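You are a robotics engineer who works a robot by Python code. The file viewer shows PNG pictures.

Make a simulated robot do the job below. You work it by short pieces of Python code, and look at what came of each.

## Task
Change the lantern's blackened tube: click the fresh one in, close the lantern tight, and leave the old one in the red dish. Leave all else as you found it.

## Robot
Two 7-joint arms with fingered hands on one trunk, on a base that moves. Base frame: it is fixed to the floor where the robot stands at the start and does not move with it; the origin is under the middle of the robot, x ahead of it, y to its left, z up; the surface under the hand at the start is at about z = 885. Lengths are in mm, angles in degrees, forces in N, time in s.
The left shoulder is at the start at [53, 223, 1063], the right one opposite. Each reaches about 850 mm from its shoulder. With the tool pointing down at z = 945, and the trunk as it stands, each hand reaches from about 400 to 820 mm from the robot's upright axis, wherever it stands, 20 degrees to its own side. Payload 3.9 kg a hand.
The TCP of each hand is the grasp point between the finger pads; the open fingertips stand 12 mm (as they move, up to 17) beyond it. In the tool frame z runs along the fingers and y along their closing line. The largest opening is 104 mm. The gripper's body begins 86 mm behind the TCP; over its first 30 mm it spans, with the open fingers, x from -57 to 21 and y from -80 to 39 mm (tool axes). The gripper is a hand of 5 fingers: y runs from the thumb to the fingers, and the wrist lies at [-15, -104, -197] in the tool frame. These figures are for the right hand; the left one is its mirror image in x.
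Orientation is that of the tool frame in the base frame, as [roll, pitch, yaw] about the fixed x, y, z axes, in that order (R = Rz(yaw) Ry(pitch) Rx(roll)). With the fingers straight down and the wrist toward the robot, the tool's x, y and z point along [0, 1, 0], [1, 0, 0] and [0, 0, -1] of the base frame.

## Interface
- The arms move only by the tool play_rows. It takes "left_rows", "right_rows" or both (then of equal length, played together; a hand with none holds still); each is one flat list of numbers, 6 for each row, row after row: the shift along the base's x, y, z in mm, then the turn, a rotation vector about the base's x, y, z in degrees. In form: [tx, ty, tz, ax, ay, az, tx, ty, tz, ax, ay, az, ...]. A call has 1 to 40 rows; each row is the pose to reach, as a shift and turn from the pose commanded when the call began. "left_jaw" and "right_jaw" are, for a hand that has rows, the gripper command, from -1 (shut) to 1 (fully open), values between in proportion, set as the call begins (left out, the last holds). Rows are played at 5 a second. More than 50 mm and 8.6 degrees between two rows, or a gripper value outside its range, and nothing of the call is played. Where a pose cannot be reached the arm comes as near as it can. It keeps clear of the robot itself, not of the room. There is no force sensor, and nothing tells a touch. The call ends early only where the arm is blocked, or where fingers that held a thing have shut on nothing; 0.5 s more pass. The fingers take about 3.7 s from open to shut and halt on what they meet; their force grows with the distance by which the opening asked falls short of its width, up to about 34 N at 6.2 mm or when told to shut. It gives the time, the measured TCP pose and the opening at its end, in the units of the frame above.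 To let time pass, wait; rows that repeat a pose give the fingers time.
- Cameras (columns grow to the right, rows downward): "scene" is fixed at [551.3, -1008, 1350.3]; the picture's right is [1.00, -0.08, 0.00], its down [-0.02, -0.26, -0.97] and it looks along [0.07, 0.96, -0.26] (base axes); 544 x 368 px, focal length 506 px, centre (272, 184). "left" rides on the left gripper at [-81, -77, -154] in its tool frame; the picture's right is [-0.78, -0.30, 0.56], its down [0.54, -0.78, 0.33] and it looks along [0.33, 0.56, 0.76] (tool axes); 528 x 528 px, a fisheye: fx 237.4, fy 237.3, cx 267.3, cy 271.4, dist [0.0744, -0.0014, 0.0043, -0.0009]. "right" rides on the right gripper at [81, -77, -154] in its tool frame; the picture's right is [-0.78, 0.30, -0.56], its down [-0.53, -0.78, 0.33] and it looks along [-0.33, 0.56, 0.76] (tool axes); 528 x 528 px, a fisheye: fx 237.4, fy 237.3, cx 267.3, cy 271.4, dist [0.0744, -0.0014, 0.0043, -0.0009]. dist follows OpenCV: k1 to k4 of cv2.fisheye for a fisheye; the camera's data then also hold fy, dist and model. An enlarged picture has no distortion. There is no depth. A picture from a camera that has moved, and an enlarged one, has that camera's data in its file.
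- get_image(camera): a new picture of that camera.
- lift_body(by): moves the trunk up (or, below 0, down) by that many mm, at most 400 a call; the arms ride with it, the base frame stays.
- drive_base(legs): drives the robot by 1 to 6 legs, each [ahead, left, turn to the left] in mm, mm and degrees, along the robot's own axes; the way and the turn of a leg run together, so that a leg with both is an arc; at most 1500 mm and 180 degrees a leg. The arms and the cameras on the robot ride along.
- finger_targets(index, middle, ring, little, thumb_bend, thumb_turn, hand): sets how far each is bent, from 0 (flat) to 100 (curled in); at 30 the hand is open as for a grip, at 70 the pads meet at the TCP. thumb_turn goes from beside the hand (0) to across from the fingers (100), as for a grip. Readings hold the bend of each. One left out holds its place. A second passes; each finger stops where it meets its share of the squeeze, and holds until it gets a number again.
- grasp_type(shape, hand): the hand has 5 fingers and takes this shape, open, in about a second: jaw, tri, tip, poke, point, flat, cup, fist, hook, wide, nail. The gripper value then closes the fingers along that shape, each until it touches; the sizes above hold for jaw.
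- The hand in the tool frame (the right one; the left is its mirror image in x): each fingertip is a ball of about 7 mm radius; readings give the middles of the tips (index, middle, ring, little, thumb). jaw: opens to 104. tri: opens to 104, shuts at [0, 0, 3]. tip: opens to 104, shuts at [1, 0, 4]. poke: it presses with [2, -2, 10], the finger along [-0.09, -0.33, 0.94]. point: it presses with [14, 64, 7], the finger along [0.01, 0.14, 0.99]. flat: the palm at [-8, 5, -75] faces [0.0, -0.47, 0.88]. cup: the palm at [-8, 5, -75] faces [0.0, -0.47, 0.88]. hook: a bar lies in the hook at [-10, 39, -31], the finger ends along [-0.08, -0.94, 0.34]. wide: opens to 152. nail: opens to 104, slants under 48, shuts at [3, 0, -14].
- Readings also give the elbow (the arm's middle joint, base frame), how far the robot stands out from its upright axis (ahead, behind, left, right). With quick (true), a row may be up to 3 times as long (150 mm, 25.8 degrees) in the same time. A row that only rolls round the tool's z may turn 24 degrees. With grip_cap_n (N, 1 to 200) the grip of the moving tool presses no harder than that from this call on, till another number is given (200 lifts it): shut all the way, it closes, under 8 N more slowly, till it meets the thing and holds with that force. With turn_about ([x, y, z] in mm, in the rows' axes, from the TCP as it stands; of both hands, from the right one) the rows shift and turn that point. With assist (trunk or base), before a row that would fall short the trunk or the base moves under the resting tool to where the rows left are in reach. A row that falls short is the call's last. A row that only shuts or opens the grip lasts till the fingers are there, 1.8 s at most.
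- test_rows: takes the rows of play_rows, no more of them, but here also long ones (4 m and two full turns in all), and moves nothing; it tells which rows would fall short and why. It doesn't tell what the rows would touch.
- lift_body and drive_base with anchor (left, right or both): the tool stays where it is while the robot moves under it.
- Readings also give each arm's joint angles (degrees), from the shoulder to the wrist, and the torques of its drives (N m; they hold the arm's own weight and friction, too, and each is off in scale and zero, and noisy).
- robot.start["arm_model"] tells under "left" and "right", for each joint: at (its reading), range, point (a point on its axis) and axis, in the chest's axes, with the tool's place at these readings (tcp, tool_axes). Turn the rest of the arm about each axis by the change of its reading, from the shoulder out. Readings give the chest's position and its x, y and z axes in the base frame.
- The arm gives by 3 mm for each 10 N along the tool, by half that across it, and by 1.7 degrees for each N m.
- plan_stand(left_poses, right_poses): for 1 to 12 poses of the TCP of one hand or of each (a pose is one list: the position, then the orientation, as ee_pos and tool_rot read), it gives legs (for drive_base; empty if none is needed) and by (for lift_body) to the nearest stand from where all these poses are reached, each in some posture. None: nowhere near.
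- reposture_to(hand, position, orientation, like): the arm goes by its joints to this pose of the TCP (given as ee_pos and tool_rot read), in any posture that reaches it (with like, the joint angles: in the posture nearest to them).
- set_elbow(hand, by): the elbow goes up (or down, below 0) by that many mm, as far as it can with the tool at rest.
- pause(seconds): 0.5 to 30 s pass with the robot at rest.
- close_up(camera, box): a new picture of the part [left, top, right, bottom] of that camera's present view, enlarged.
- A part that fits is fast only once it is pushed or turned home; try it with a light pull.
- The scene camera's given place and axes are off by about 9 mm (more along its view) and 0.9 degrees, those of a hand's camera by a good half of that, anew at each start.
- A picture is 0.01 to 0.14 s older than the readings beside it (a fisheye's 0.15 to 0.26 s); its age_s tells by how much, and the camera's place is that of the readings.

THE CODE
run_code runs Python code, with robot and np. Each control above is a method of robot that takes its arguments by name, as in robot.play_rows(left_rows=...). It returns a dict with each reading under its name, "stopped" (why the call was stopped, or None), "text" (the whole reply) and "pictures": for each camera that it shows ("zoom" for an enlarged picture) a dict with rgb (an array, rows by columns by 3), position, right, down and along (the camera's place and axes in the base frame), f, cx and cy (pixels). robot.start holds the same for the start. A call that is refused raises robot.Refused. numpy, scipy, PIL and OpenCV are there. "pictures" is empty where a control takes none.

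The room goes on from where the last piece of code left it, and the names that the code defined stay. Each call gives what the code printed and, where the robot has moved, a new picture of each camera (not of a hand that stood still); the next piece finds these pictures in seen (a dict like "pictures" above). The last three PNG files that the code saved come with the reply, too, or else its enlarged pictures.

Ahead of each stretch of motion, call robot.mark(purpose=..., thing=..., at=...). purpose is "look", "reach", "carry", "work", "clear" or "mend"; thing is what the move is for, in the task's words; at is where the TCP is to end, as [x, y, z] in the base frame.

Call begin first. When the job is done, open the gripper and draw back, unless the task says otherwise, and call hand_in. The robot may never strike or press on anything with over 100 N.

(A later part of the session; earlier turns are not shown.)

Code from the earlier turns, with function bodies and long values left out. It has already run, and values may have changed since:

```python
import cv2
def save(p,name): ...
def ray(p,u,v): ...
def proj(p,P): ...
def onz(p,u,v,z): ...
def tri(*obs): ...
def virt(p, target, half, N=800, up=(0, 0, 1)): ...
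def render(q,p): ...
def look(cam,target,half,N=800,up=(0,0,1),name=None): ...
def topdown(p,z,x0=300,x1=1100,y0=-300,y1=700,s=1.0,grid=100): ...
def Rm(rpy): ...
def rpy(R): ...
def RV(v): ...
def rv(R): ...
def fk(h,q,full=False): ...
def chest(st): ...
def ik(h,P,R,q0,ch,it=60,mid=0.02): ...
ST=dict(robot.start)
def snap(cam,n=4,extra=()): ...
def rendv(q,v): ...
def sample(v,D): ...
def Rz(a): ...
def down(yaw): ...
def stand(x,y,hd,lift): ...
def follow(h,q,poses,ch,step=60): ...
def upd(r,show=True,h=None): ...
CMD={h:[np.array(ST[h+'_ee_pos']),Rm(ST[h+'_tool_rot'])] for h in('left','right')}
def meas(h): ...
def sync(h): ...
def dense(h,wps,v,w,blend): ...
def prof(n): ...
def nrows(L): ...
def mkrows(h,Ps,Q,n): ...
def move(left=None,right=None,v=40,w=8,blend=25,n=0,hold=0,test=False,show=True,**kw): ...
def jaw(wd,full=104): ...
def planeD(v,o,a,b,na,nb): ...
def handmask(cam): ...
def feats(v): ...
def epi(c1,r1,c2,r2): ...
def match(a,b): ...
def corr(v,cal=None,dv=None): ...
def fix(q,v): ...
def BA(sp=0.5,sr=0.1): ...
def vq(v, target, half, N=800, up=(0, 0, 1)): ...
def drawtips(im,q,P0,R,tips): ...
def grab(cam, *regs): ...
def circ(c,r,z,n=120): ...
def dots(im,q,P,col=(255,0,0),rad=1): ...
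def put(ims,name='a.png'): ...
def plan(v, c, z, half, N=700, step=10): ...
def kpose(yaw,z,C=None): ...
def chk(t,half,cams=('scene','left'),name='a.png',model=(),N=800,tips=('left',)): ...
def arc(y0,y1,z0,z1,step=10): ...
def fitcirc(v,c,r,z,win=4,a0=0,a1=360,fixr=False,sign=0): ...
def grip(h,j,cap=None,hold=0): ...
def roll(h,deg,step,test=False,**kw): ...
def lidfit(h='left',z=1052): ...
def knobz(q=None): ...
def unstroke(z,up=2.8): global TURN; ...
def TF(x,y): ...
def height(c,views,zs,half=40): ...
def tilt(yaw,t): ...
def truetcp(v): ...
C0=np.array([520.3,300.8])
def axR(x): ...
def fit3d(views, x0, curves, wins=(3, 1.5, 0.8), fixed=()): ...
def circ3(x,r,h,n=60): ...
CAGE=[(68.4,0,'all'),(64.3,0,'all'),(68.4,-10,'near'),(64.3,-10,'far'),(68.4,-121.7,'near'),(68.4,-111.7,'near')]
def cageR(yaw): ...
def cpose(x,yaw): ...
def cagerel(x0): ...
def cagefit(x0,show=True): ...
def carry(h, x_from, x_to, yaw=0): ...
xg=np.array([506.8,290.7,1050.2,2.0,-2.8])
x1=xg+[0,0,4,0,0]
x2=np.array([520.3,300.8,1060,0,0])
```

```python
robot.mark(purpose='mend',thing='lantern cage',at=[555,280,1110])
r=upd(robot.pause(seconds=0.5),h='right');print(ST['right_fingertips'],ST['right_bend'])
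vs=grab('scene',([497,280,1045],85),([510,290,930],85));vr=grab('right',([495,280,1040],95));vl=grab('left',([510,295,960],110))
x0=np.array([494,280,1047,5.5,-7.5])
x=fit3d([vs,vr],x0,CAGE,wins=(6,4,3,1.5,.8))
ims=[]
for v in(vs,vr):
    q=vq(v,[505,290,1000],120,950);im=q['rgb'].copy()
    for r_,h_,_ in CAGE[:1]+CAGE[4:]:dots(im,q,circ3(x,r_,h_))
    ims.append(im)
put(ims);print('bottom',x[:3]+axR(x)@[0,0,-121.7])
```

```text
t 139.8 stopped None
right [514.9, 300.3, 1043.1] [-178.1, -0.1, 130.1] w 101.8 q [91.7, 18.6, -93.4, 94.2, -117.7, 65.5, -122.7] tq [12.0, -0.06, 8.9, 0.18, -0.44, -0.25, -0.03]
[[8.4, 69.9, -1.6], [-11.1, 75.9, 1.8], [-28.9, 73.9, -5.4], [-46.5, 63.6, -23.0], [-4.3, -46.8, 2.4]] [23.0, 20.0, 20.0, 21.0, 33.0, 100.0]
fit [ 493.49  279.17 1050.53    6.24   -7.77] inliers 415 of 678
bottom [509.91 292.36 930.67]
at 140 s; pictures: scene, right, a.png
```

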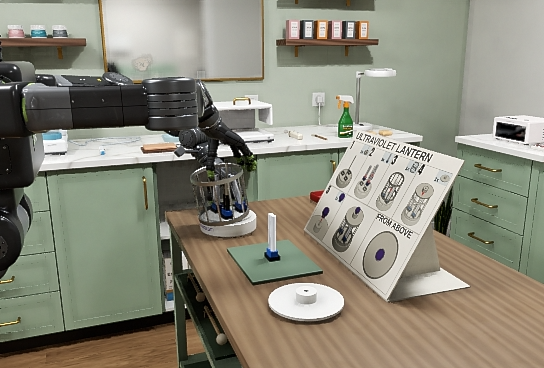

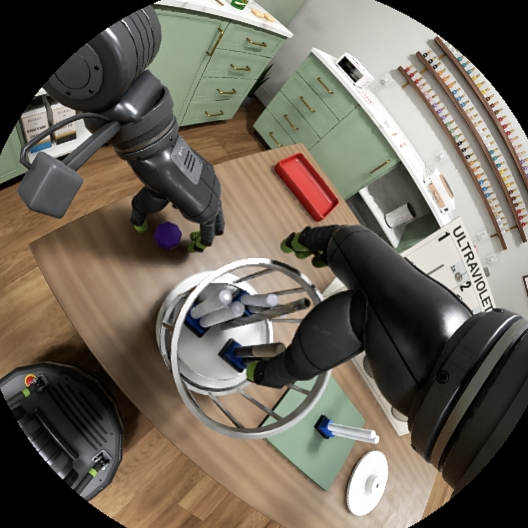

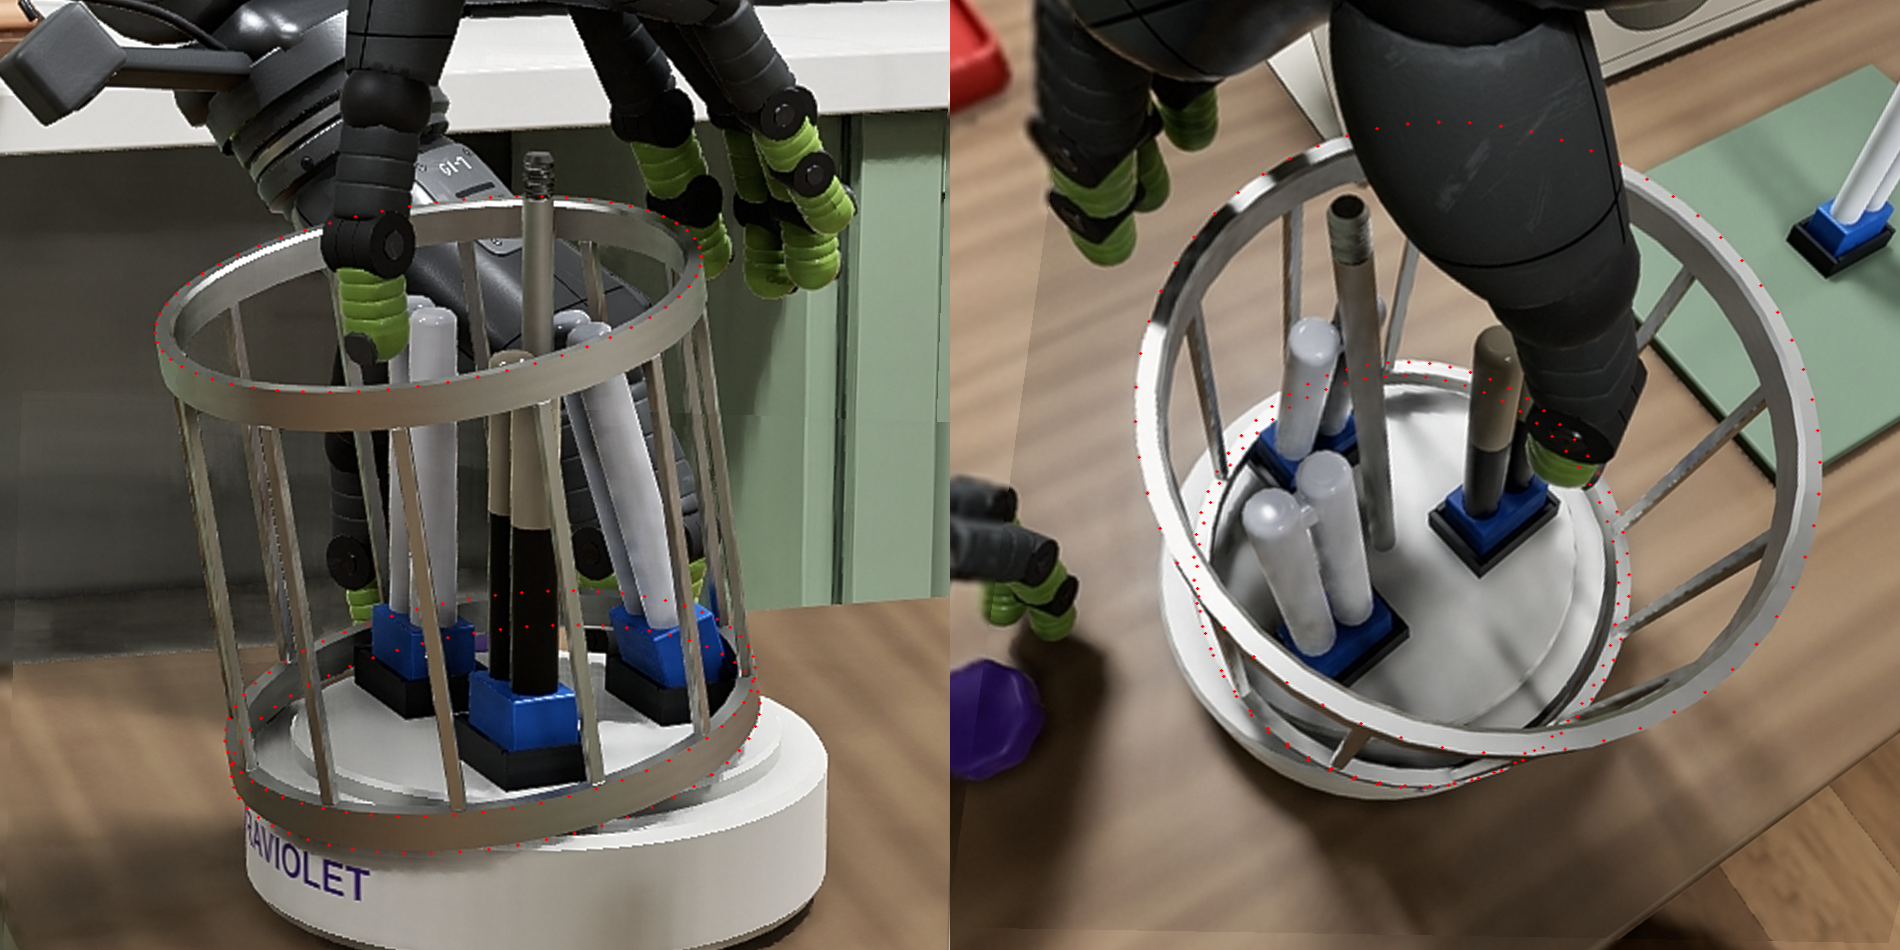

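```python
XC=x.copy()
PO=np.array([0,-0.5,3.5])
def ringpose(x,phi,depth=5,pitch=5):
    R=axR(x)@down(phi+90)@RV([pitch,0,0]);p=np.array(x[:3])+axR(x)@np.r_[66.35*np.cos(np.radians(phi)),66.35*np.sin(np.radians(phi)),-depth]
    return p-R@PO,R
P,R=ringpose(XC,0);print(P,rpy(R));up=axR(XC)[:,2]
robot.mark(purpose='mend',thing='lantern cage',at=[round(float(a)) for a in P])
P0=CMD['right'][0]
move(right=[(P0+[0,0,45],None),(P+up*45,R)],v=25,blend=15)
r=upd(robot.grasp_type(shape='tri',hand='right'),h='right');print(ST['right_fingertips'])
move(right=[(P+up*35,R)],right_jaw=jaw(26),hold=8)
move(right=[(P+up*4,R)],v=7)
def tipsincage(x):
    P,R=meas('right');T=(P+np.array(ST['right_fingertips'])@R.T-x[:3])@axR(x);print('tips r',np.linalg.norm(T[:,:2],axis=1)[[0,1,4]],'h',T[[0,1,4],2])
def cagefit(x0,show=True):
    x0=np.array(x0,float)
    vs=grab('scene',(x0[:3]-[0,0,5],85),(x0[:3]+axR(x0)@[0,0,-118],85));vr=grab('right',(x0[:3]-[0,0,10],92))
    x=fit3d([vs,vr],x0,CAGE,wins=(5,3,1.5,.8));xs=fit3d([vs],x,CAGE,fixed=(1,));xr=fit3d([vr],x,CAGE);P,R=meas('right')
    print('cage in tool',R.T@(xr[:3]-P),np.degrees((R.T@axR(x)[:,2])[:2]),'bottom',x[:3]+axR(x)@[0,0,-121.7]);tipsincage(xr)
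    if show:
        ims=[]
        for v in(vs,vr):
            q=vq(v,x[:3]-[0,0,45],115 if v is vs else 130,900);im=q['rgb'].copy()
            for r_,h_,_ in (CAGE[0],CAGE[4]):dots(im,q,circ3(x,r_,h_))
            ims.append(im)
        put(ims,'b.png')
    return x
x=cagefit(XC,False)
o=chk(P,45,cams=('scene','right'),model=[circ3(XC,68.4,0,120)],tips=('right',),N=900)
```

```text
[ 560.24  278.84 1058.06] [177.2   -6.23  90.42]
rows 9 t 142.0 stopped None
right [ 552.7  275.7 1101.8] [177.2, -6.3, 90.4] err [-1.47  1.74 -0.58] [ 0.07  0.   -0.02] w 114.5 
  q [97.2, 16.4, -91.8, 93.5, -123.4, 85.8, -84.7] tq [12.17, -0.53, 8.14, -0.6, -0.6, 0.08, -0.06] 
  tips [[7.5, 73.4, -3.6], [-11.1, 75.9, 1.8], [-28.9, 73.9, -5.4], [-46.5, 63.6, -23.0], [-5.6, -56.5, 2.2]] [20.0, 20.0, 20.0, 21.0, 33.0, 100.0]
t 142.9 stopped None
right [552.5, 275.7, 1101.7] [177.2, -6.2, 90.5] w 96.7 q [97.2, 16.4, -91.8, 93.4, -123.4, 85.8, -84.9] tq [12.06, -0.2, 8.39, -0.37, -0.62, 0.01, -0.05]
[[7.6, 59.4, 2.7], [-8.6, 58.4, 4.4], [-25.4, -7.2, -50.0], [-36.0, -8.8, -56.5], [0.3, -59.8, 1.4]]
rows 1 t 145.3 stopped None
right [ 554.   276.6 1092.2] [177.2, -6.2, 90.5] err [-1.52  1.56 -0.33] [-0.03 -0.    0.08] w 25.3 
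  q [96.2, 16.0, -92.5, 93.0, -124.4, 85.0, -84.4] tq [12.02, 0.17, 8.37, -0.16, -0.62, 0.03, -0.03] 
  tips [[8.6, 20.2, 3.4], [-9.4, 20.1, 3.3], [-24.8, -6.5, -54.9], [-36.7, -8.4, -61.6], [0.6, -21.1, 3.4]] [60.0, 61.0, 95.0, 96.0, 61.0, 100.0]
rows 6 t 146.9 stopped None
right [ 559.3  276.7 1061.3] [177.2, -6.2, 90.5] err [-0.4  -1.71 -0.7 ] [-0.03 -0.    0.08] w 25.3 
  q [93.6, 15.9, -94.5, 92.1, -127.1, 82.5, -83.4] tq [11.99, 0.45, 8.44, 0.11, -0.66, 0.01, -0.02] 
  tips [[8.6, 20.2, 3.4], [-9.4, 20.1, 3.3], [-24.8, -6.5, -54.9], [-36.7, -8.4, -61.6], [0.6, -21.1, 3.4]] [60.0, 60.0, 95.0, 96.0, 61.0, 100.0]
fit [ 493.85  277.37 1051.01    6.31   -7.88] inliers 429 of 608
fit [ 493.69  277.37 1051.13    6.41   -7.78] inliers 266 of 385
fit [ 494.57  276.87 1050.19    6.22   -7.09] inliers 198 of 280
cage in tool [ -0.47 -65.19   7.95] [-0.08 -5.11] bottom [510.5  290.72 931.2 ]
tips r [85.97 85.86 44.32] h [-1.9  -1.8   1.21]
at 147 s; pictures: scene, right, a.png
```

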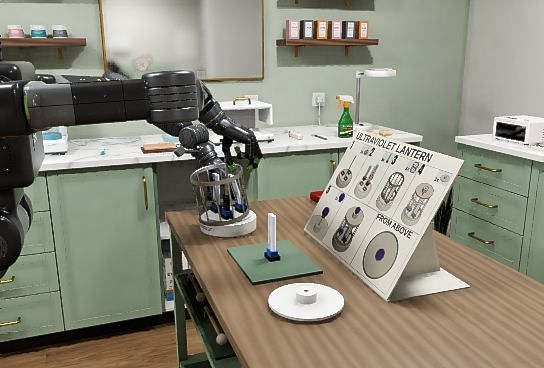

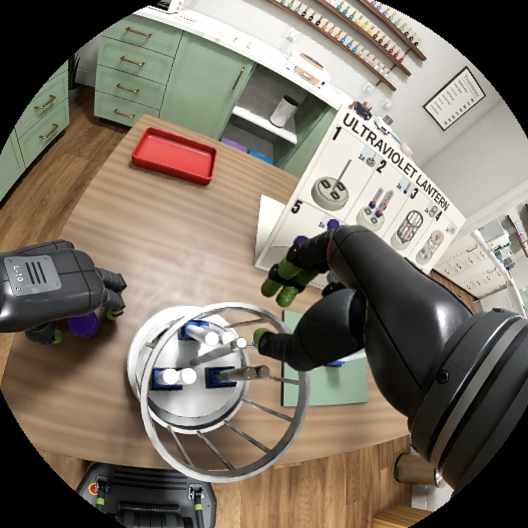

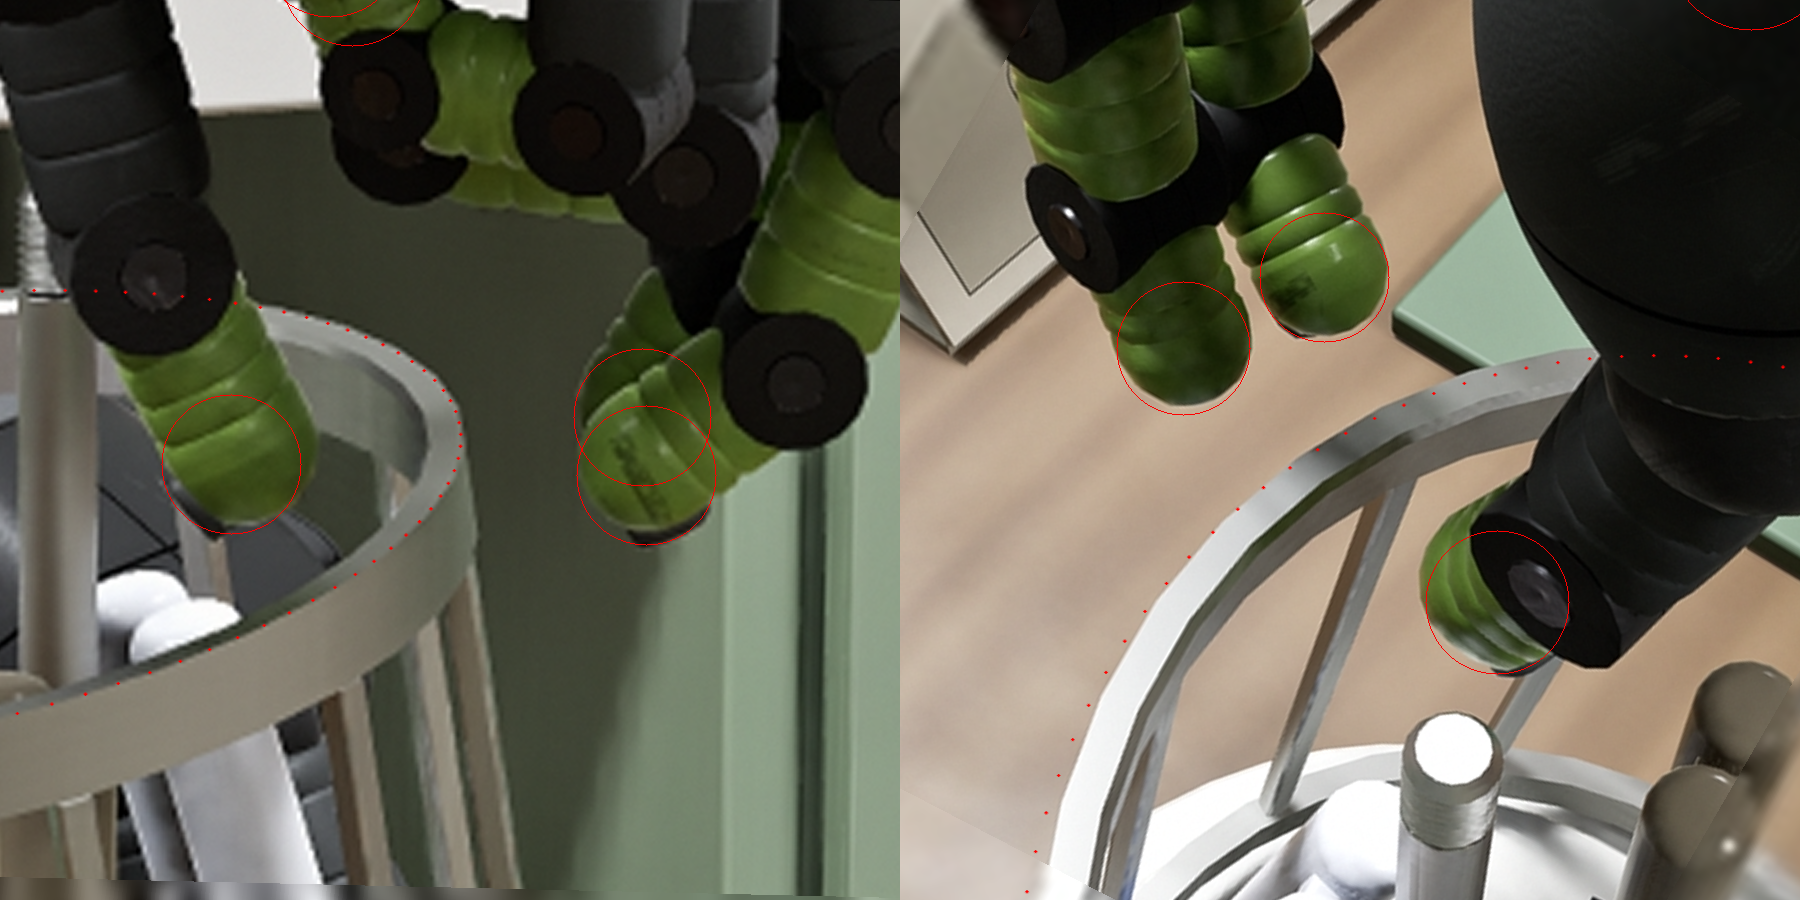

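```python
Pc,Rc=CMD['right']
move(right=[(Pc-up*4.5+axR(XC)[:,0]*0.8,None)],v=4)
grip('right',-1,28)
x=cagefit(XC,False)
o=chk(P,45,cams=('scene','right'),model=[circ3(XC,68.4,0,120)],tips=('right',),N=900)
```

```text
rows 2 t 147.6 stopped None
right [ 560.9  279.3 1055.7] [177.2, -6.2, 90.5] err [-0.2   0.41 -1.98] [-0.03 -0.    0.08] w 25.3 
  q [93.2, 15.5, -94.8, 91.4, -127.5, 82.1, -83.4] tq [12.23, -0.09, 8.42, 0.08, -0.68, 0.0, 0.0] 
  tips [[8.6, 20.2, 3.4], [-9.4, 20.1, 3.3], [-24.8, -6.5, -54.9], [-36.7, -8.4, -61.6], [0.6, -21.1, 3.4]] [60.0, 60.0, 95.0, 96.0, 61.0, 100.0]
rows 1 t 149.1 stopped None
right [ 560.9  279.2 1055.6] [177.2, -6.2, 90.4] err [-0.2   0.31 -2.08] [-0.03 -0.   -0.02] w 1.1 
  q [93.2, 15.5, -94.8, 91.5, -127.5, 82.1, -83.3] tq [12.36, -0.31, 8.66, 0.19, -0.81, 0.03, 0.0] 
  tips [[8.5, 5.3, 3.9], [-9.3, 6.8, 3.5], [-25.2, -7.0, -57.6], [-36.1, -8.6, -62.7], [-0.7, -8.0, 1.5]] [70.0, 71.0, 96.0, 97.0, 69.0, 100.0]
fit [ 493.89  278.22 1050.46    6.89   -7.39] inliers 412 of 628
fit [ 494.4   278.22 1050.74    7.15   -7.62] inliers 299 of 379
fit [ 493.75  278.4  1050.56    6.68   -6.9 ] inliers 200 of 274
cage in tool [ -0.87 -67.31   1.69] [-0.68 -4.62] bottom [509.52 292.78 930.65]
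tips r [72.86 74.28 59.17] h [-7.5  -7.07 -4.08]
at 149 s; pictures: scene, right, a.png
```

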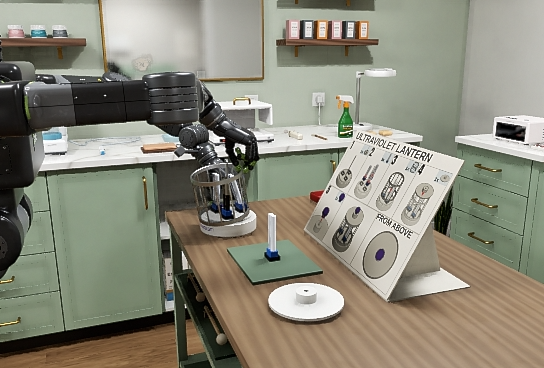

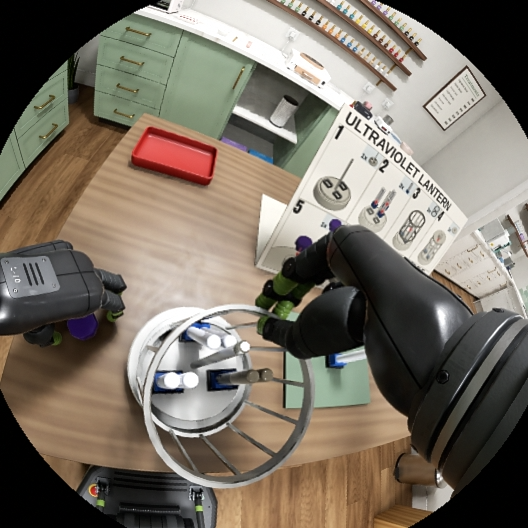

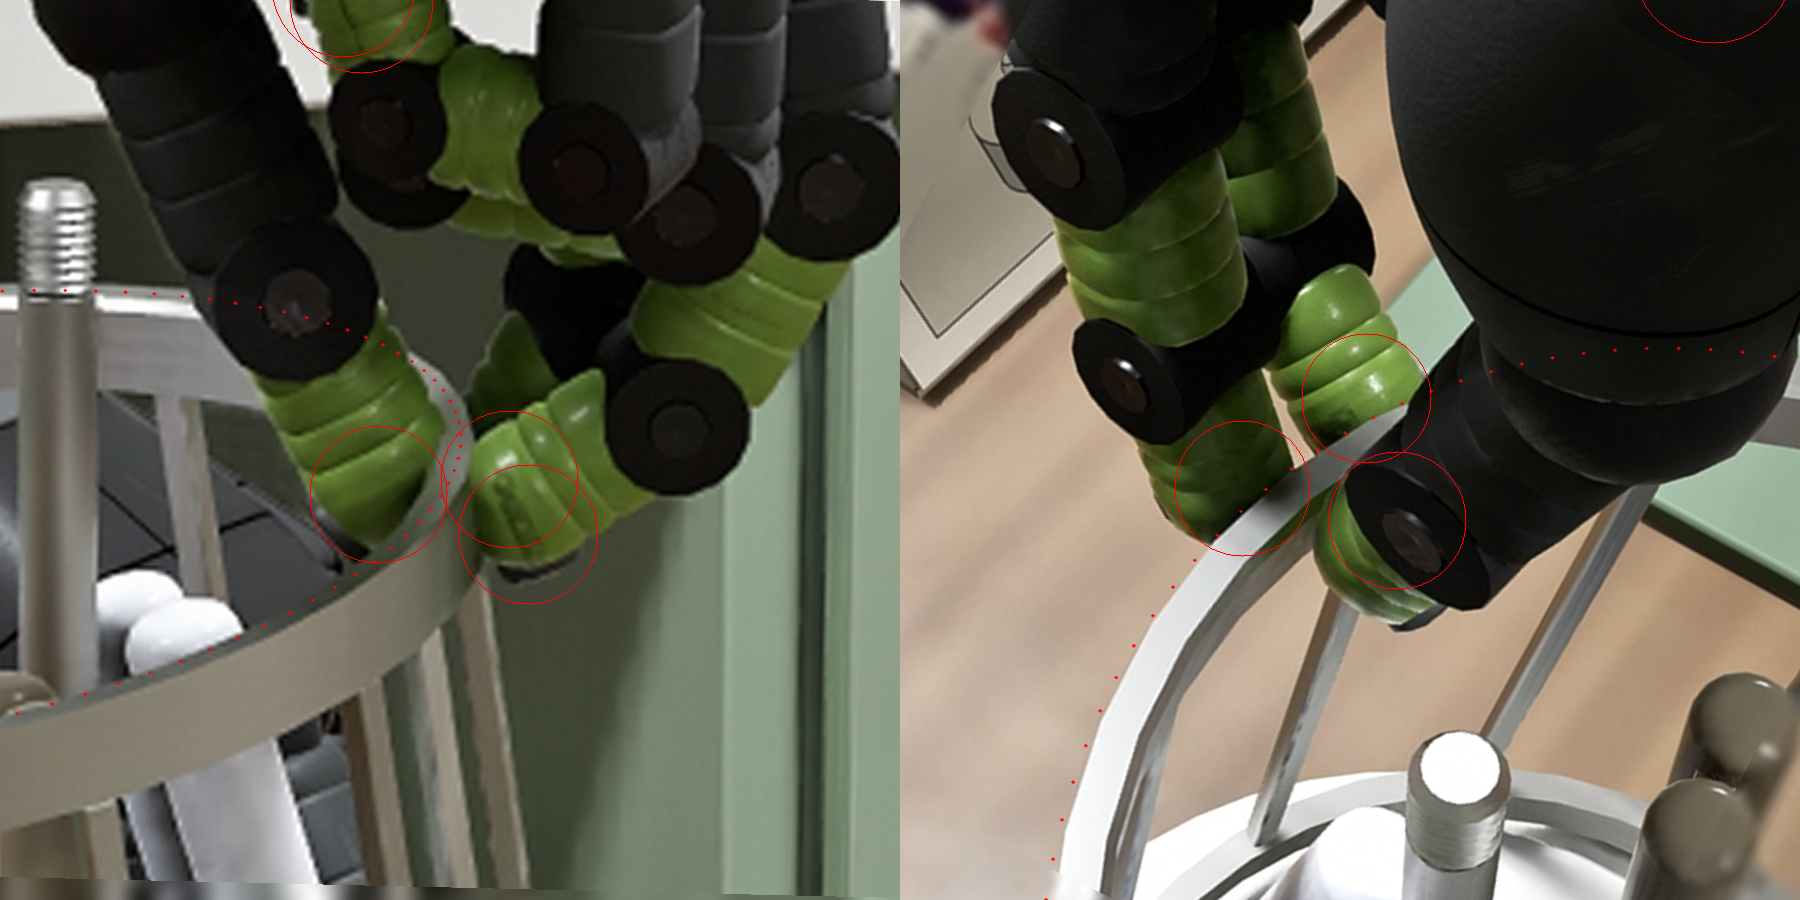

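```python
xg=np.array([494.0,279.0,1050.6,6.8,-7.5])
def frombottom(b,tx,ty):
    x=np.array([0,0,0,tx,ty],float);x[:3]=np.array(b)+axR(x)@[0,0,121.7];return x
b0=xg[:3]+axR(xg)@[0,0,-121.7];print(b0)
x1=frombottom(b0+[1.5,1.2,6.5],4.1,-4.5);x2=frombottom([520.3,300.8,943],0,0)
move(right=[carry('right',xg,x1),carry('right',xg,x2)],v=6,w=1.5,blend=2)
xc=cagefit(x2)
o=chk(CMD['right'][0],45,cams=('scene','right'),tips=('right',),N=900)
```

```text
[509.85 293.37 930.79]
rows 9 t 151.3 stopped None
right [ 587.8  302.3 1063.6] [-175.6, 0.4, 90.1] err [0.05 1.29 0.66] [ 0.15 -0.33  0.05] w 0.6 
  q [94.3, 6.3, -93.3, 71.1, -117.5, 83.3, -98.5] tq [13.89, 0.46, 8.13, -0.19, -0.67, -0.06, -0.03] 
  tips [[7.6, 3.9, 3.7], [-13.1, 4.2, 1.9], [-25.4, -4.2, -65.8], [-37.3, -5.6, -70.1], [-2.1, -7.5, 1.4]] [71.0, 71.0, 100.0, 100.0, 69.0, 100.0]
fit [ 520.05  300.26 1062.01   -0.34   -3.94] inliers 379 of 590
fit [ 519.33  300.26 1062.13   -0.27   -3.63] inliers 282 of 380
fit [ 520.69  299.38 1060.46   -0.35   -2.88] inliers 191 of 277
cage in tool [ -2.78 -66.68   8.29] [-0.05 -8.31] bottom [528.41 299.53 940.6 ]
tips r [71.35 71.86 59.58] h [-4.4  -2.64 -0.66]
at 151 s; pictures: scene, right, b.png, a.png
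```

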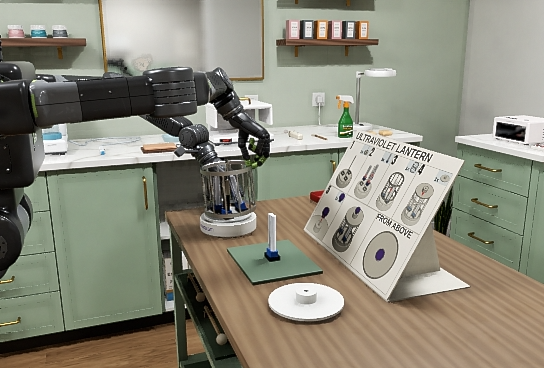

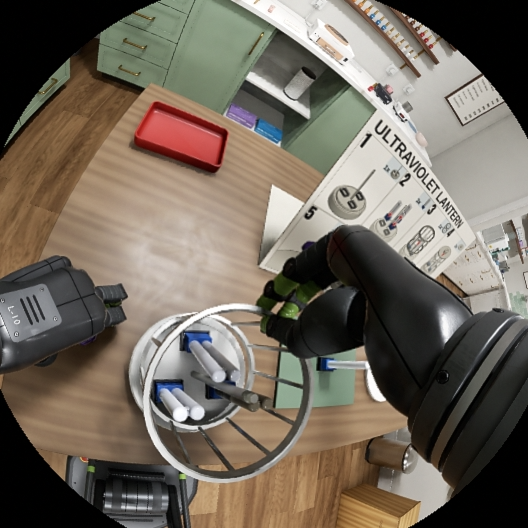

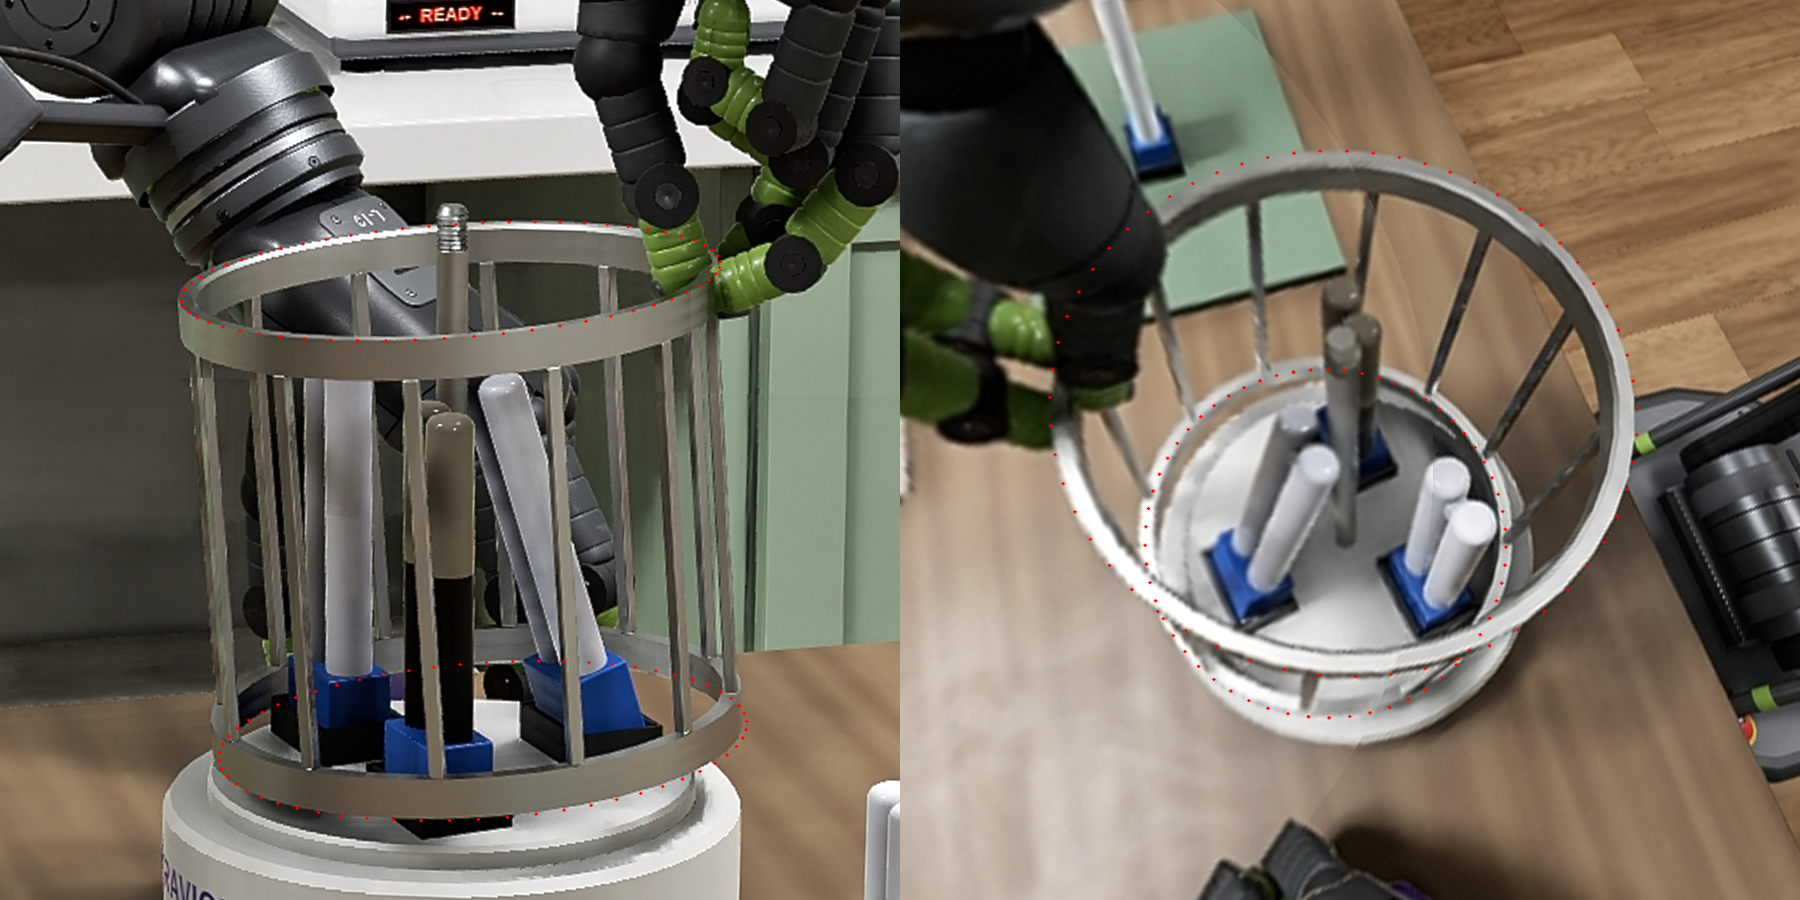

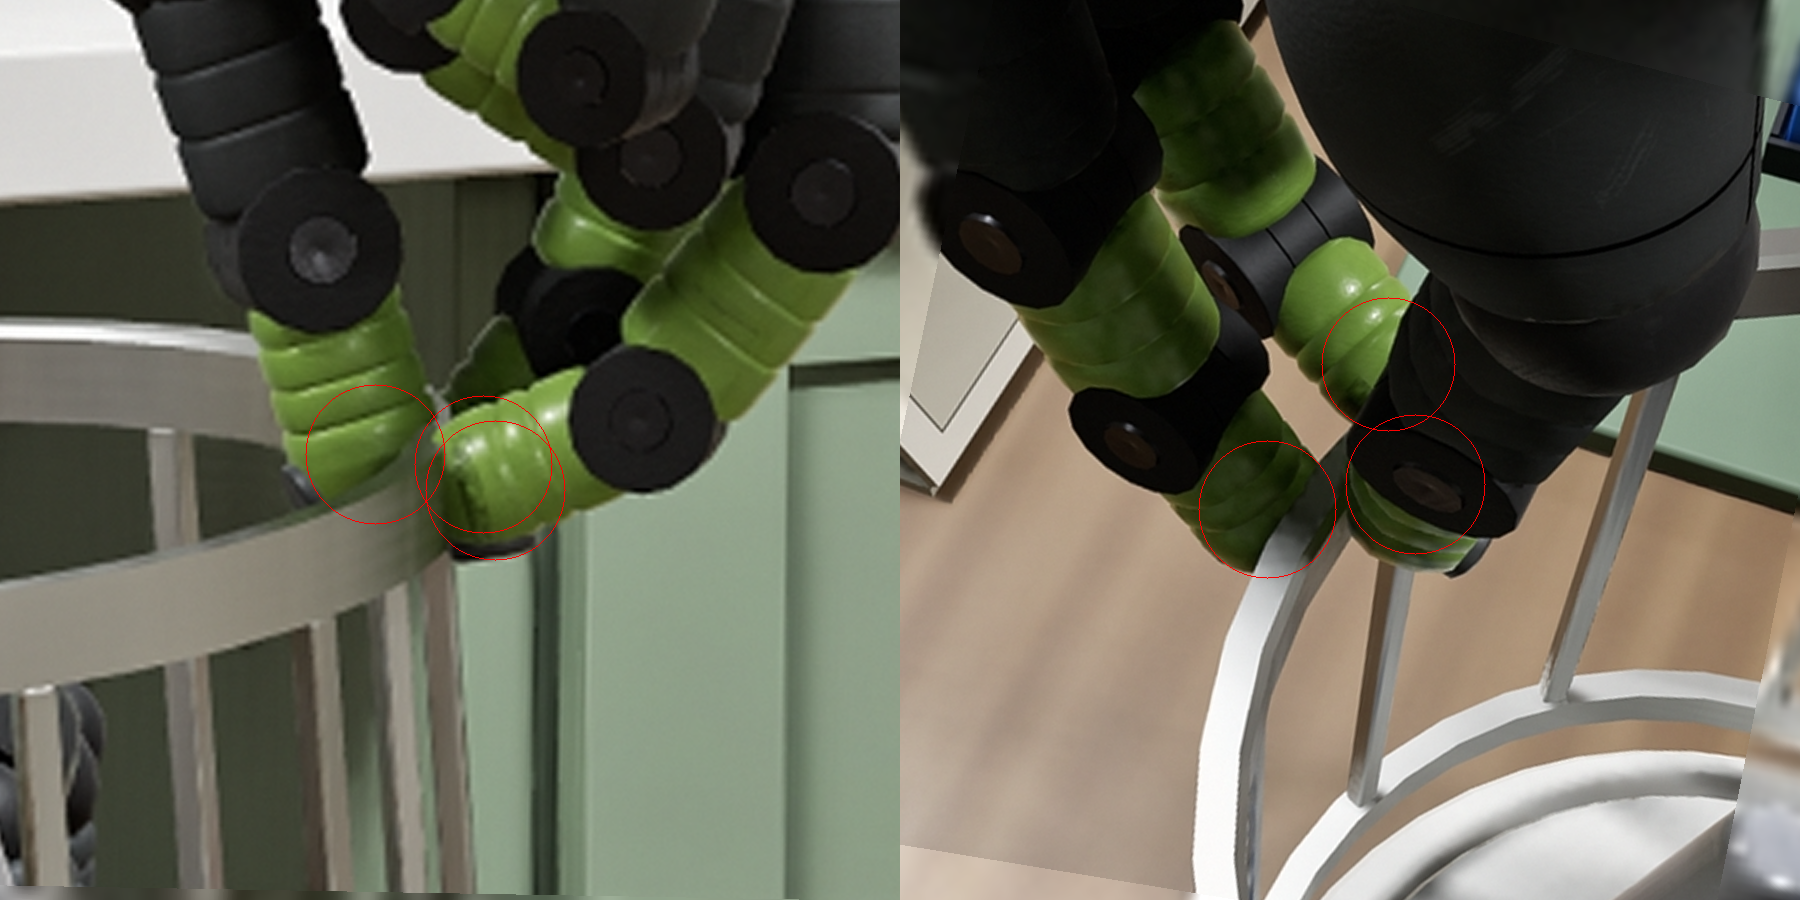

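```python
xg=np.array([519.7,300.8,1062.1,0,-3.7])
robot.mark(purpose='mend',thing='lantern cage',at=[588,301,1044])
x2=np.array([520.3,300.8,1055.5,0,0.5])
move(right=[carry('right',xg,x2)],v=4,w=1.5)
xc=cagefit([520.3,300.8,1054.5,0,-1.5])
o=chk([521,301,945],90,cams=('scene','left'),model=[circ(C0,68.4,924.5,60)],tips=(),N=900)
```

```text
rows 4 t 152.5 stopped None
right [ 589.5  302.5 1049.6] [-171.2, 0.4, 90.0] err [ 1.27  1.49 -1.76] [ 0.15 -0.13 -0.09] w 0.6 
  q [92.9, 5.1, -92.4, 66.3, -114.3, 82.8, -102.4] tq [13.54, -0.4, 7.43, 0.26, -0.52, -0.09, 0.01] 
  tips [[7.6, 3.9, 3.7], [-13.1, 4.2, 1.9], [-25.4, -4.2, -65.8], [-37.3, -5.6, -70.1], [-2.1, -7.5, 1.4]] [71.0, 71.0, 100.0, 100.0, 69.0, 100.0]
fit [ 521.37  300.25 1053.72   -0.78   -0.82] inliers 407 of 638
fit [ 521.07  300.25 1053.76   -0.73   -0.75] inliers 249 of 381
fit [ 521.72  300.13 1053.54   -0.76   -0.27] inliers 191 of 284
cage in tool [ -2.4  -67.58   6.5 ] [ 0.38 -9.57] bottom [523.11 298.58 932.04]
tips r [71.73 72.39 60.13] h [-8.45 -6.85 -4.44]
at 153 s; pictures: scene, right, b.png, a.png
```

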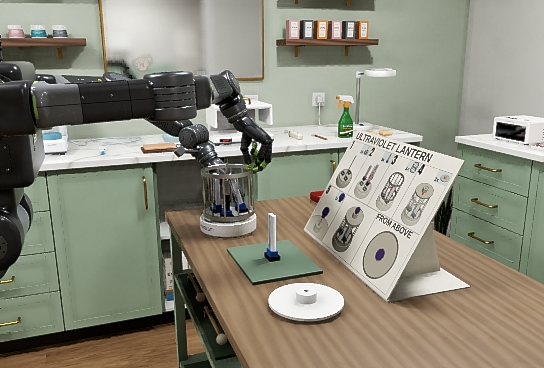

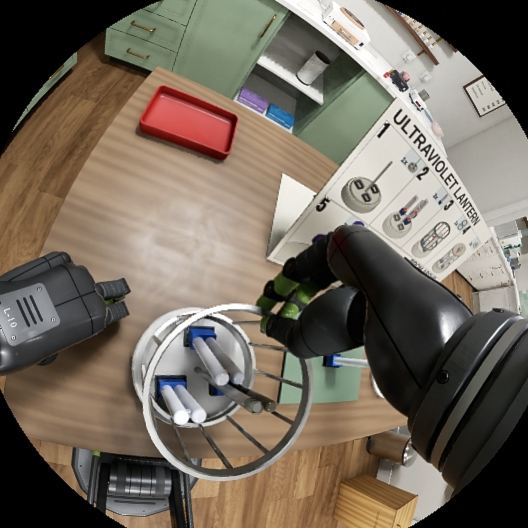

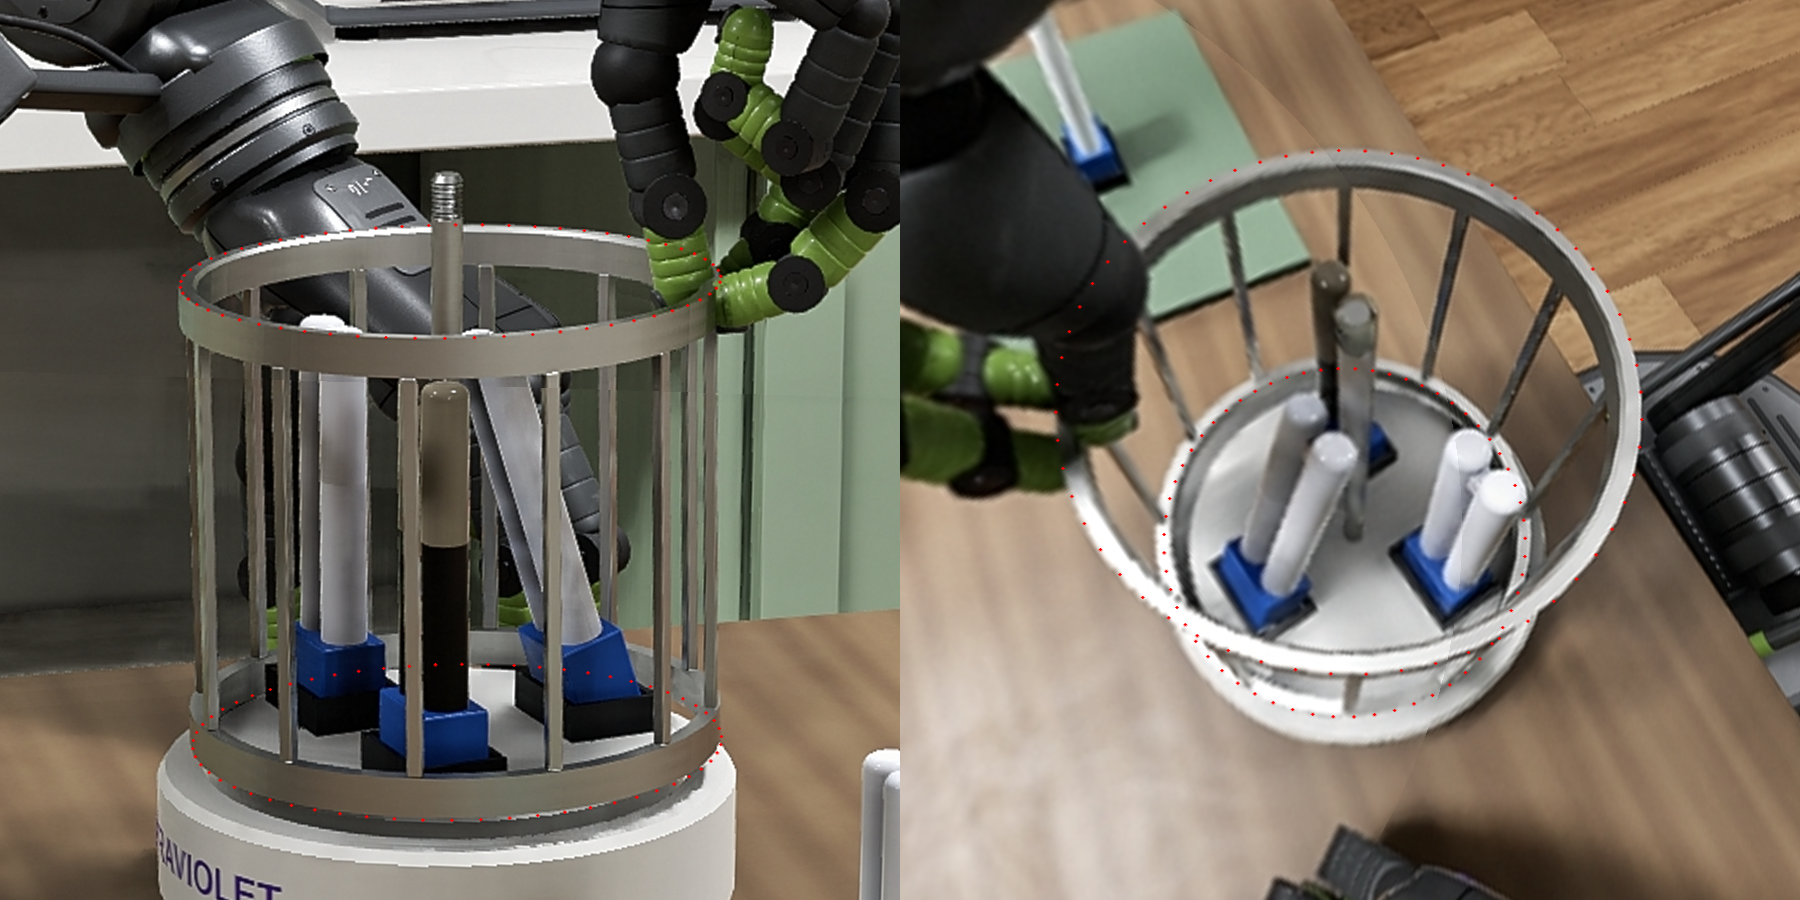

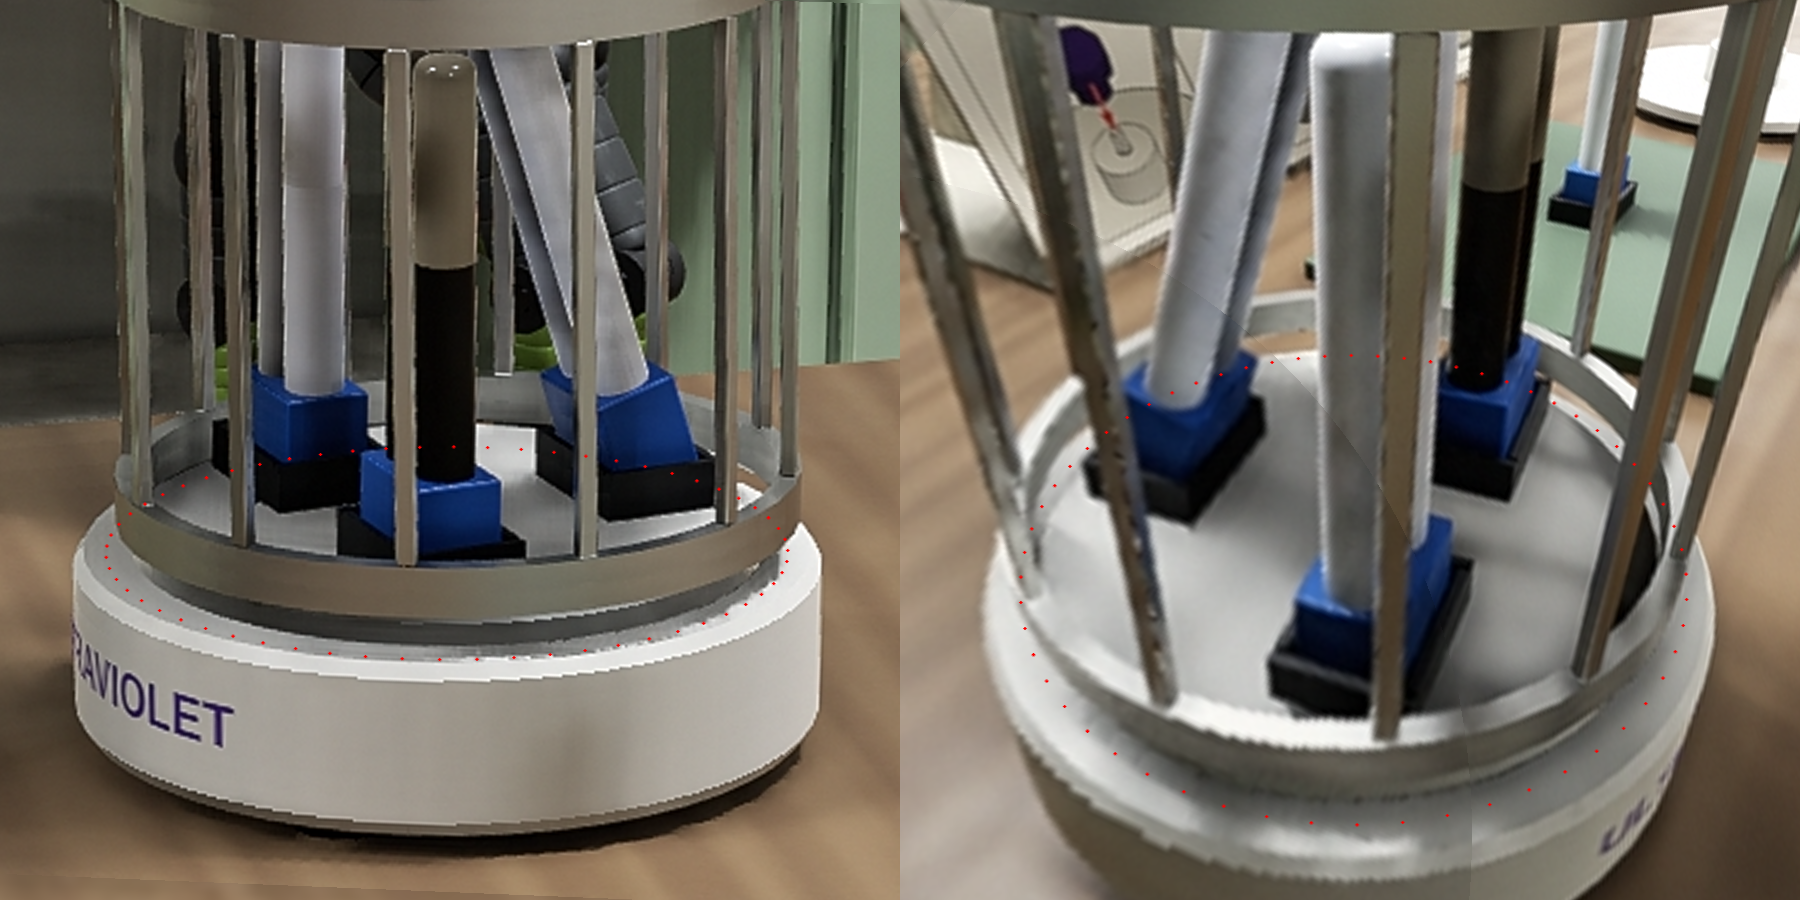

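```python
vr=grab('right',([521,301,935],85),([521,301,1050],85));vl=grab('left',([521,301,940],90));vs=grab('scene',([521,301,930],85),([521,301,1050],85))
BASE=[(75,0,'near'),(72.5,2.5,'near'),(75,-29,'near')]
for v in(vs,vl,vr):
    print(v['cam']);b=fit3d([v],[520.3,300.8,922,0,0],BASE,wins=(2,1,.8),fixed=(2,3,4));c=fit3d([v],xc,CAGE,wins=(2,1.2,.8));bt=c[:3]+axR(c)@[0,0,-121.7];print('  bottom',bt,'rel',bt[:2]-b[:2])
ims=[]
for v in(vr,vl):
    im=plan(v,C0,929,80,900,0)
    for r_ in(63,4):cv2.circle(im,(450,450),int(r_*900/160),(255,0,0),1)
    ims.append(im)
put(ims)
```

```text
scene
fit [520.4  301.99 922.     0.     0.  ] inliers 137 of 152
fit [ 520.93  306.33 1052.19   -0.77   -0.76] inliers 277 of 374
  bottom [522.54 304.7  930.51] rel [2.14 2.7 ]
left
fit [519.89 302.06 922.     0.     0.  ] inliers 100 of 107
fit [ 521.59  301.1  1052.59   -0.83   -1.04] inliers 199 of 247
  bottom [523.8  299.33 930.92] rel [ 3.91 -2.73]
right
fit [520.17 301.08 922.     0.     0.  ] inliers 7 of 7
fit [ 521.41  299.91 1053.4    -0.81   -0.68] inliers 192 of 306
  bottom [522.85 298.2  931.72] rel [ 2.69 -2.88]
at 153 s; pictures: a.png
```

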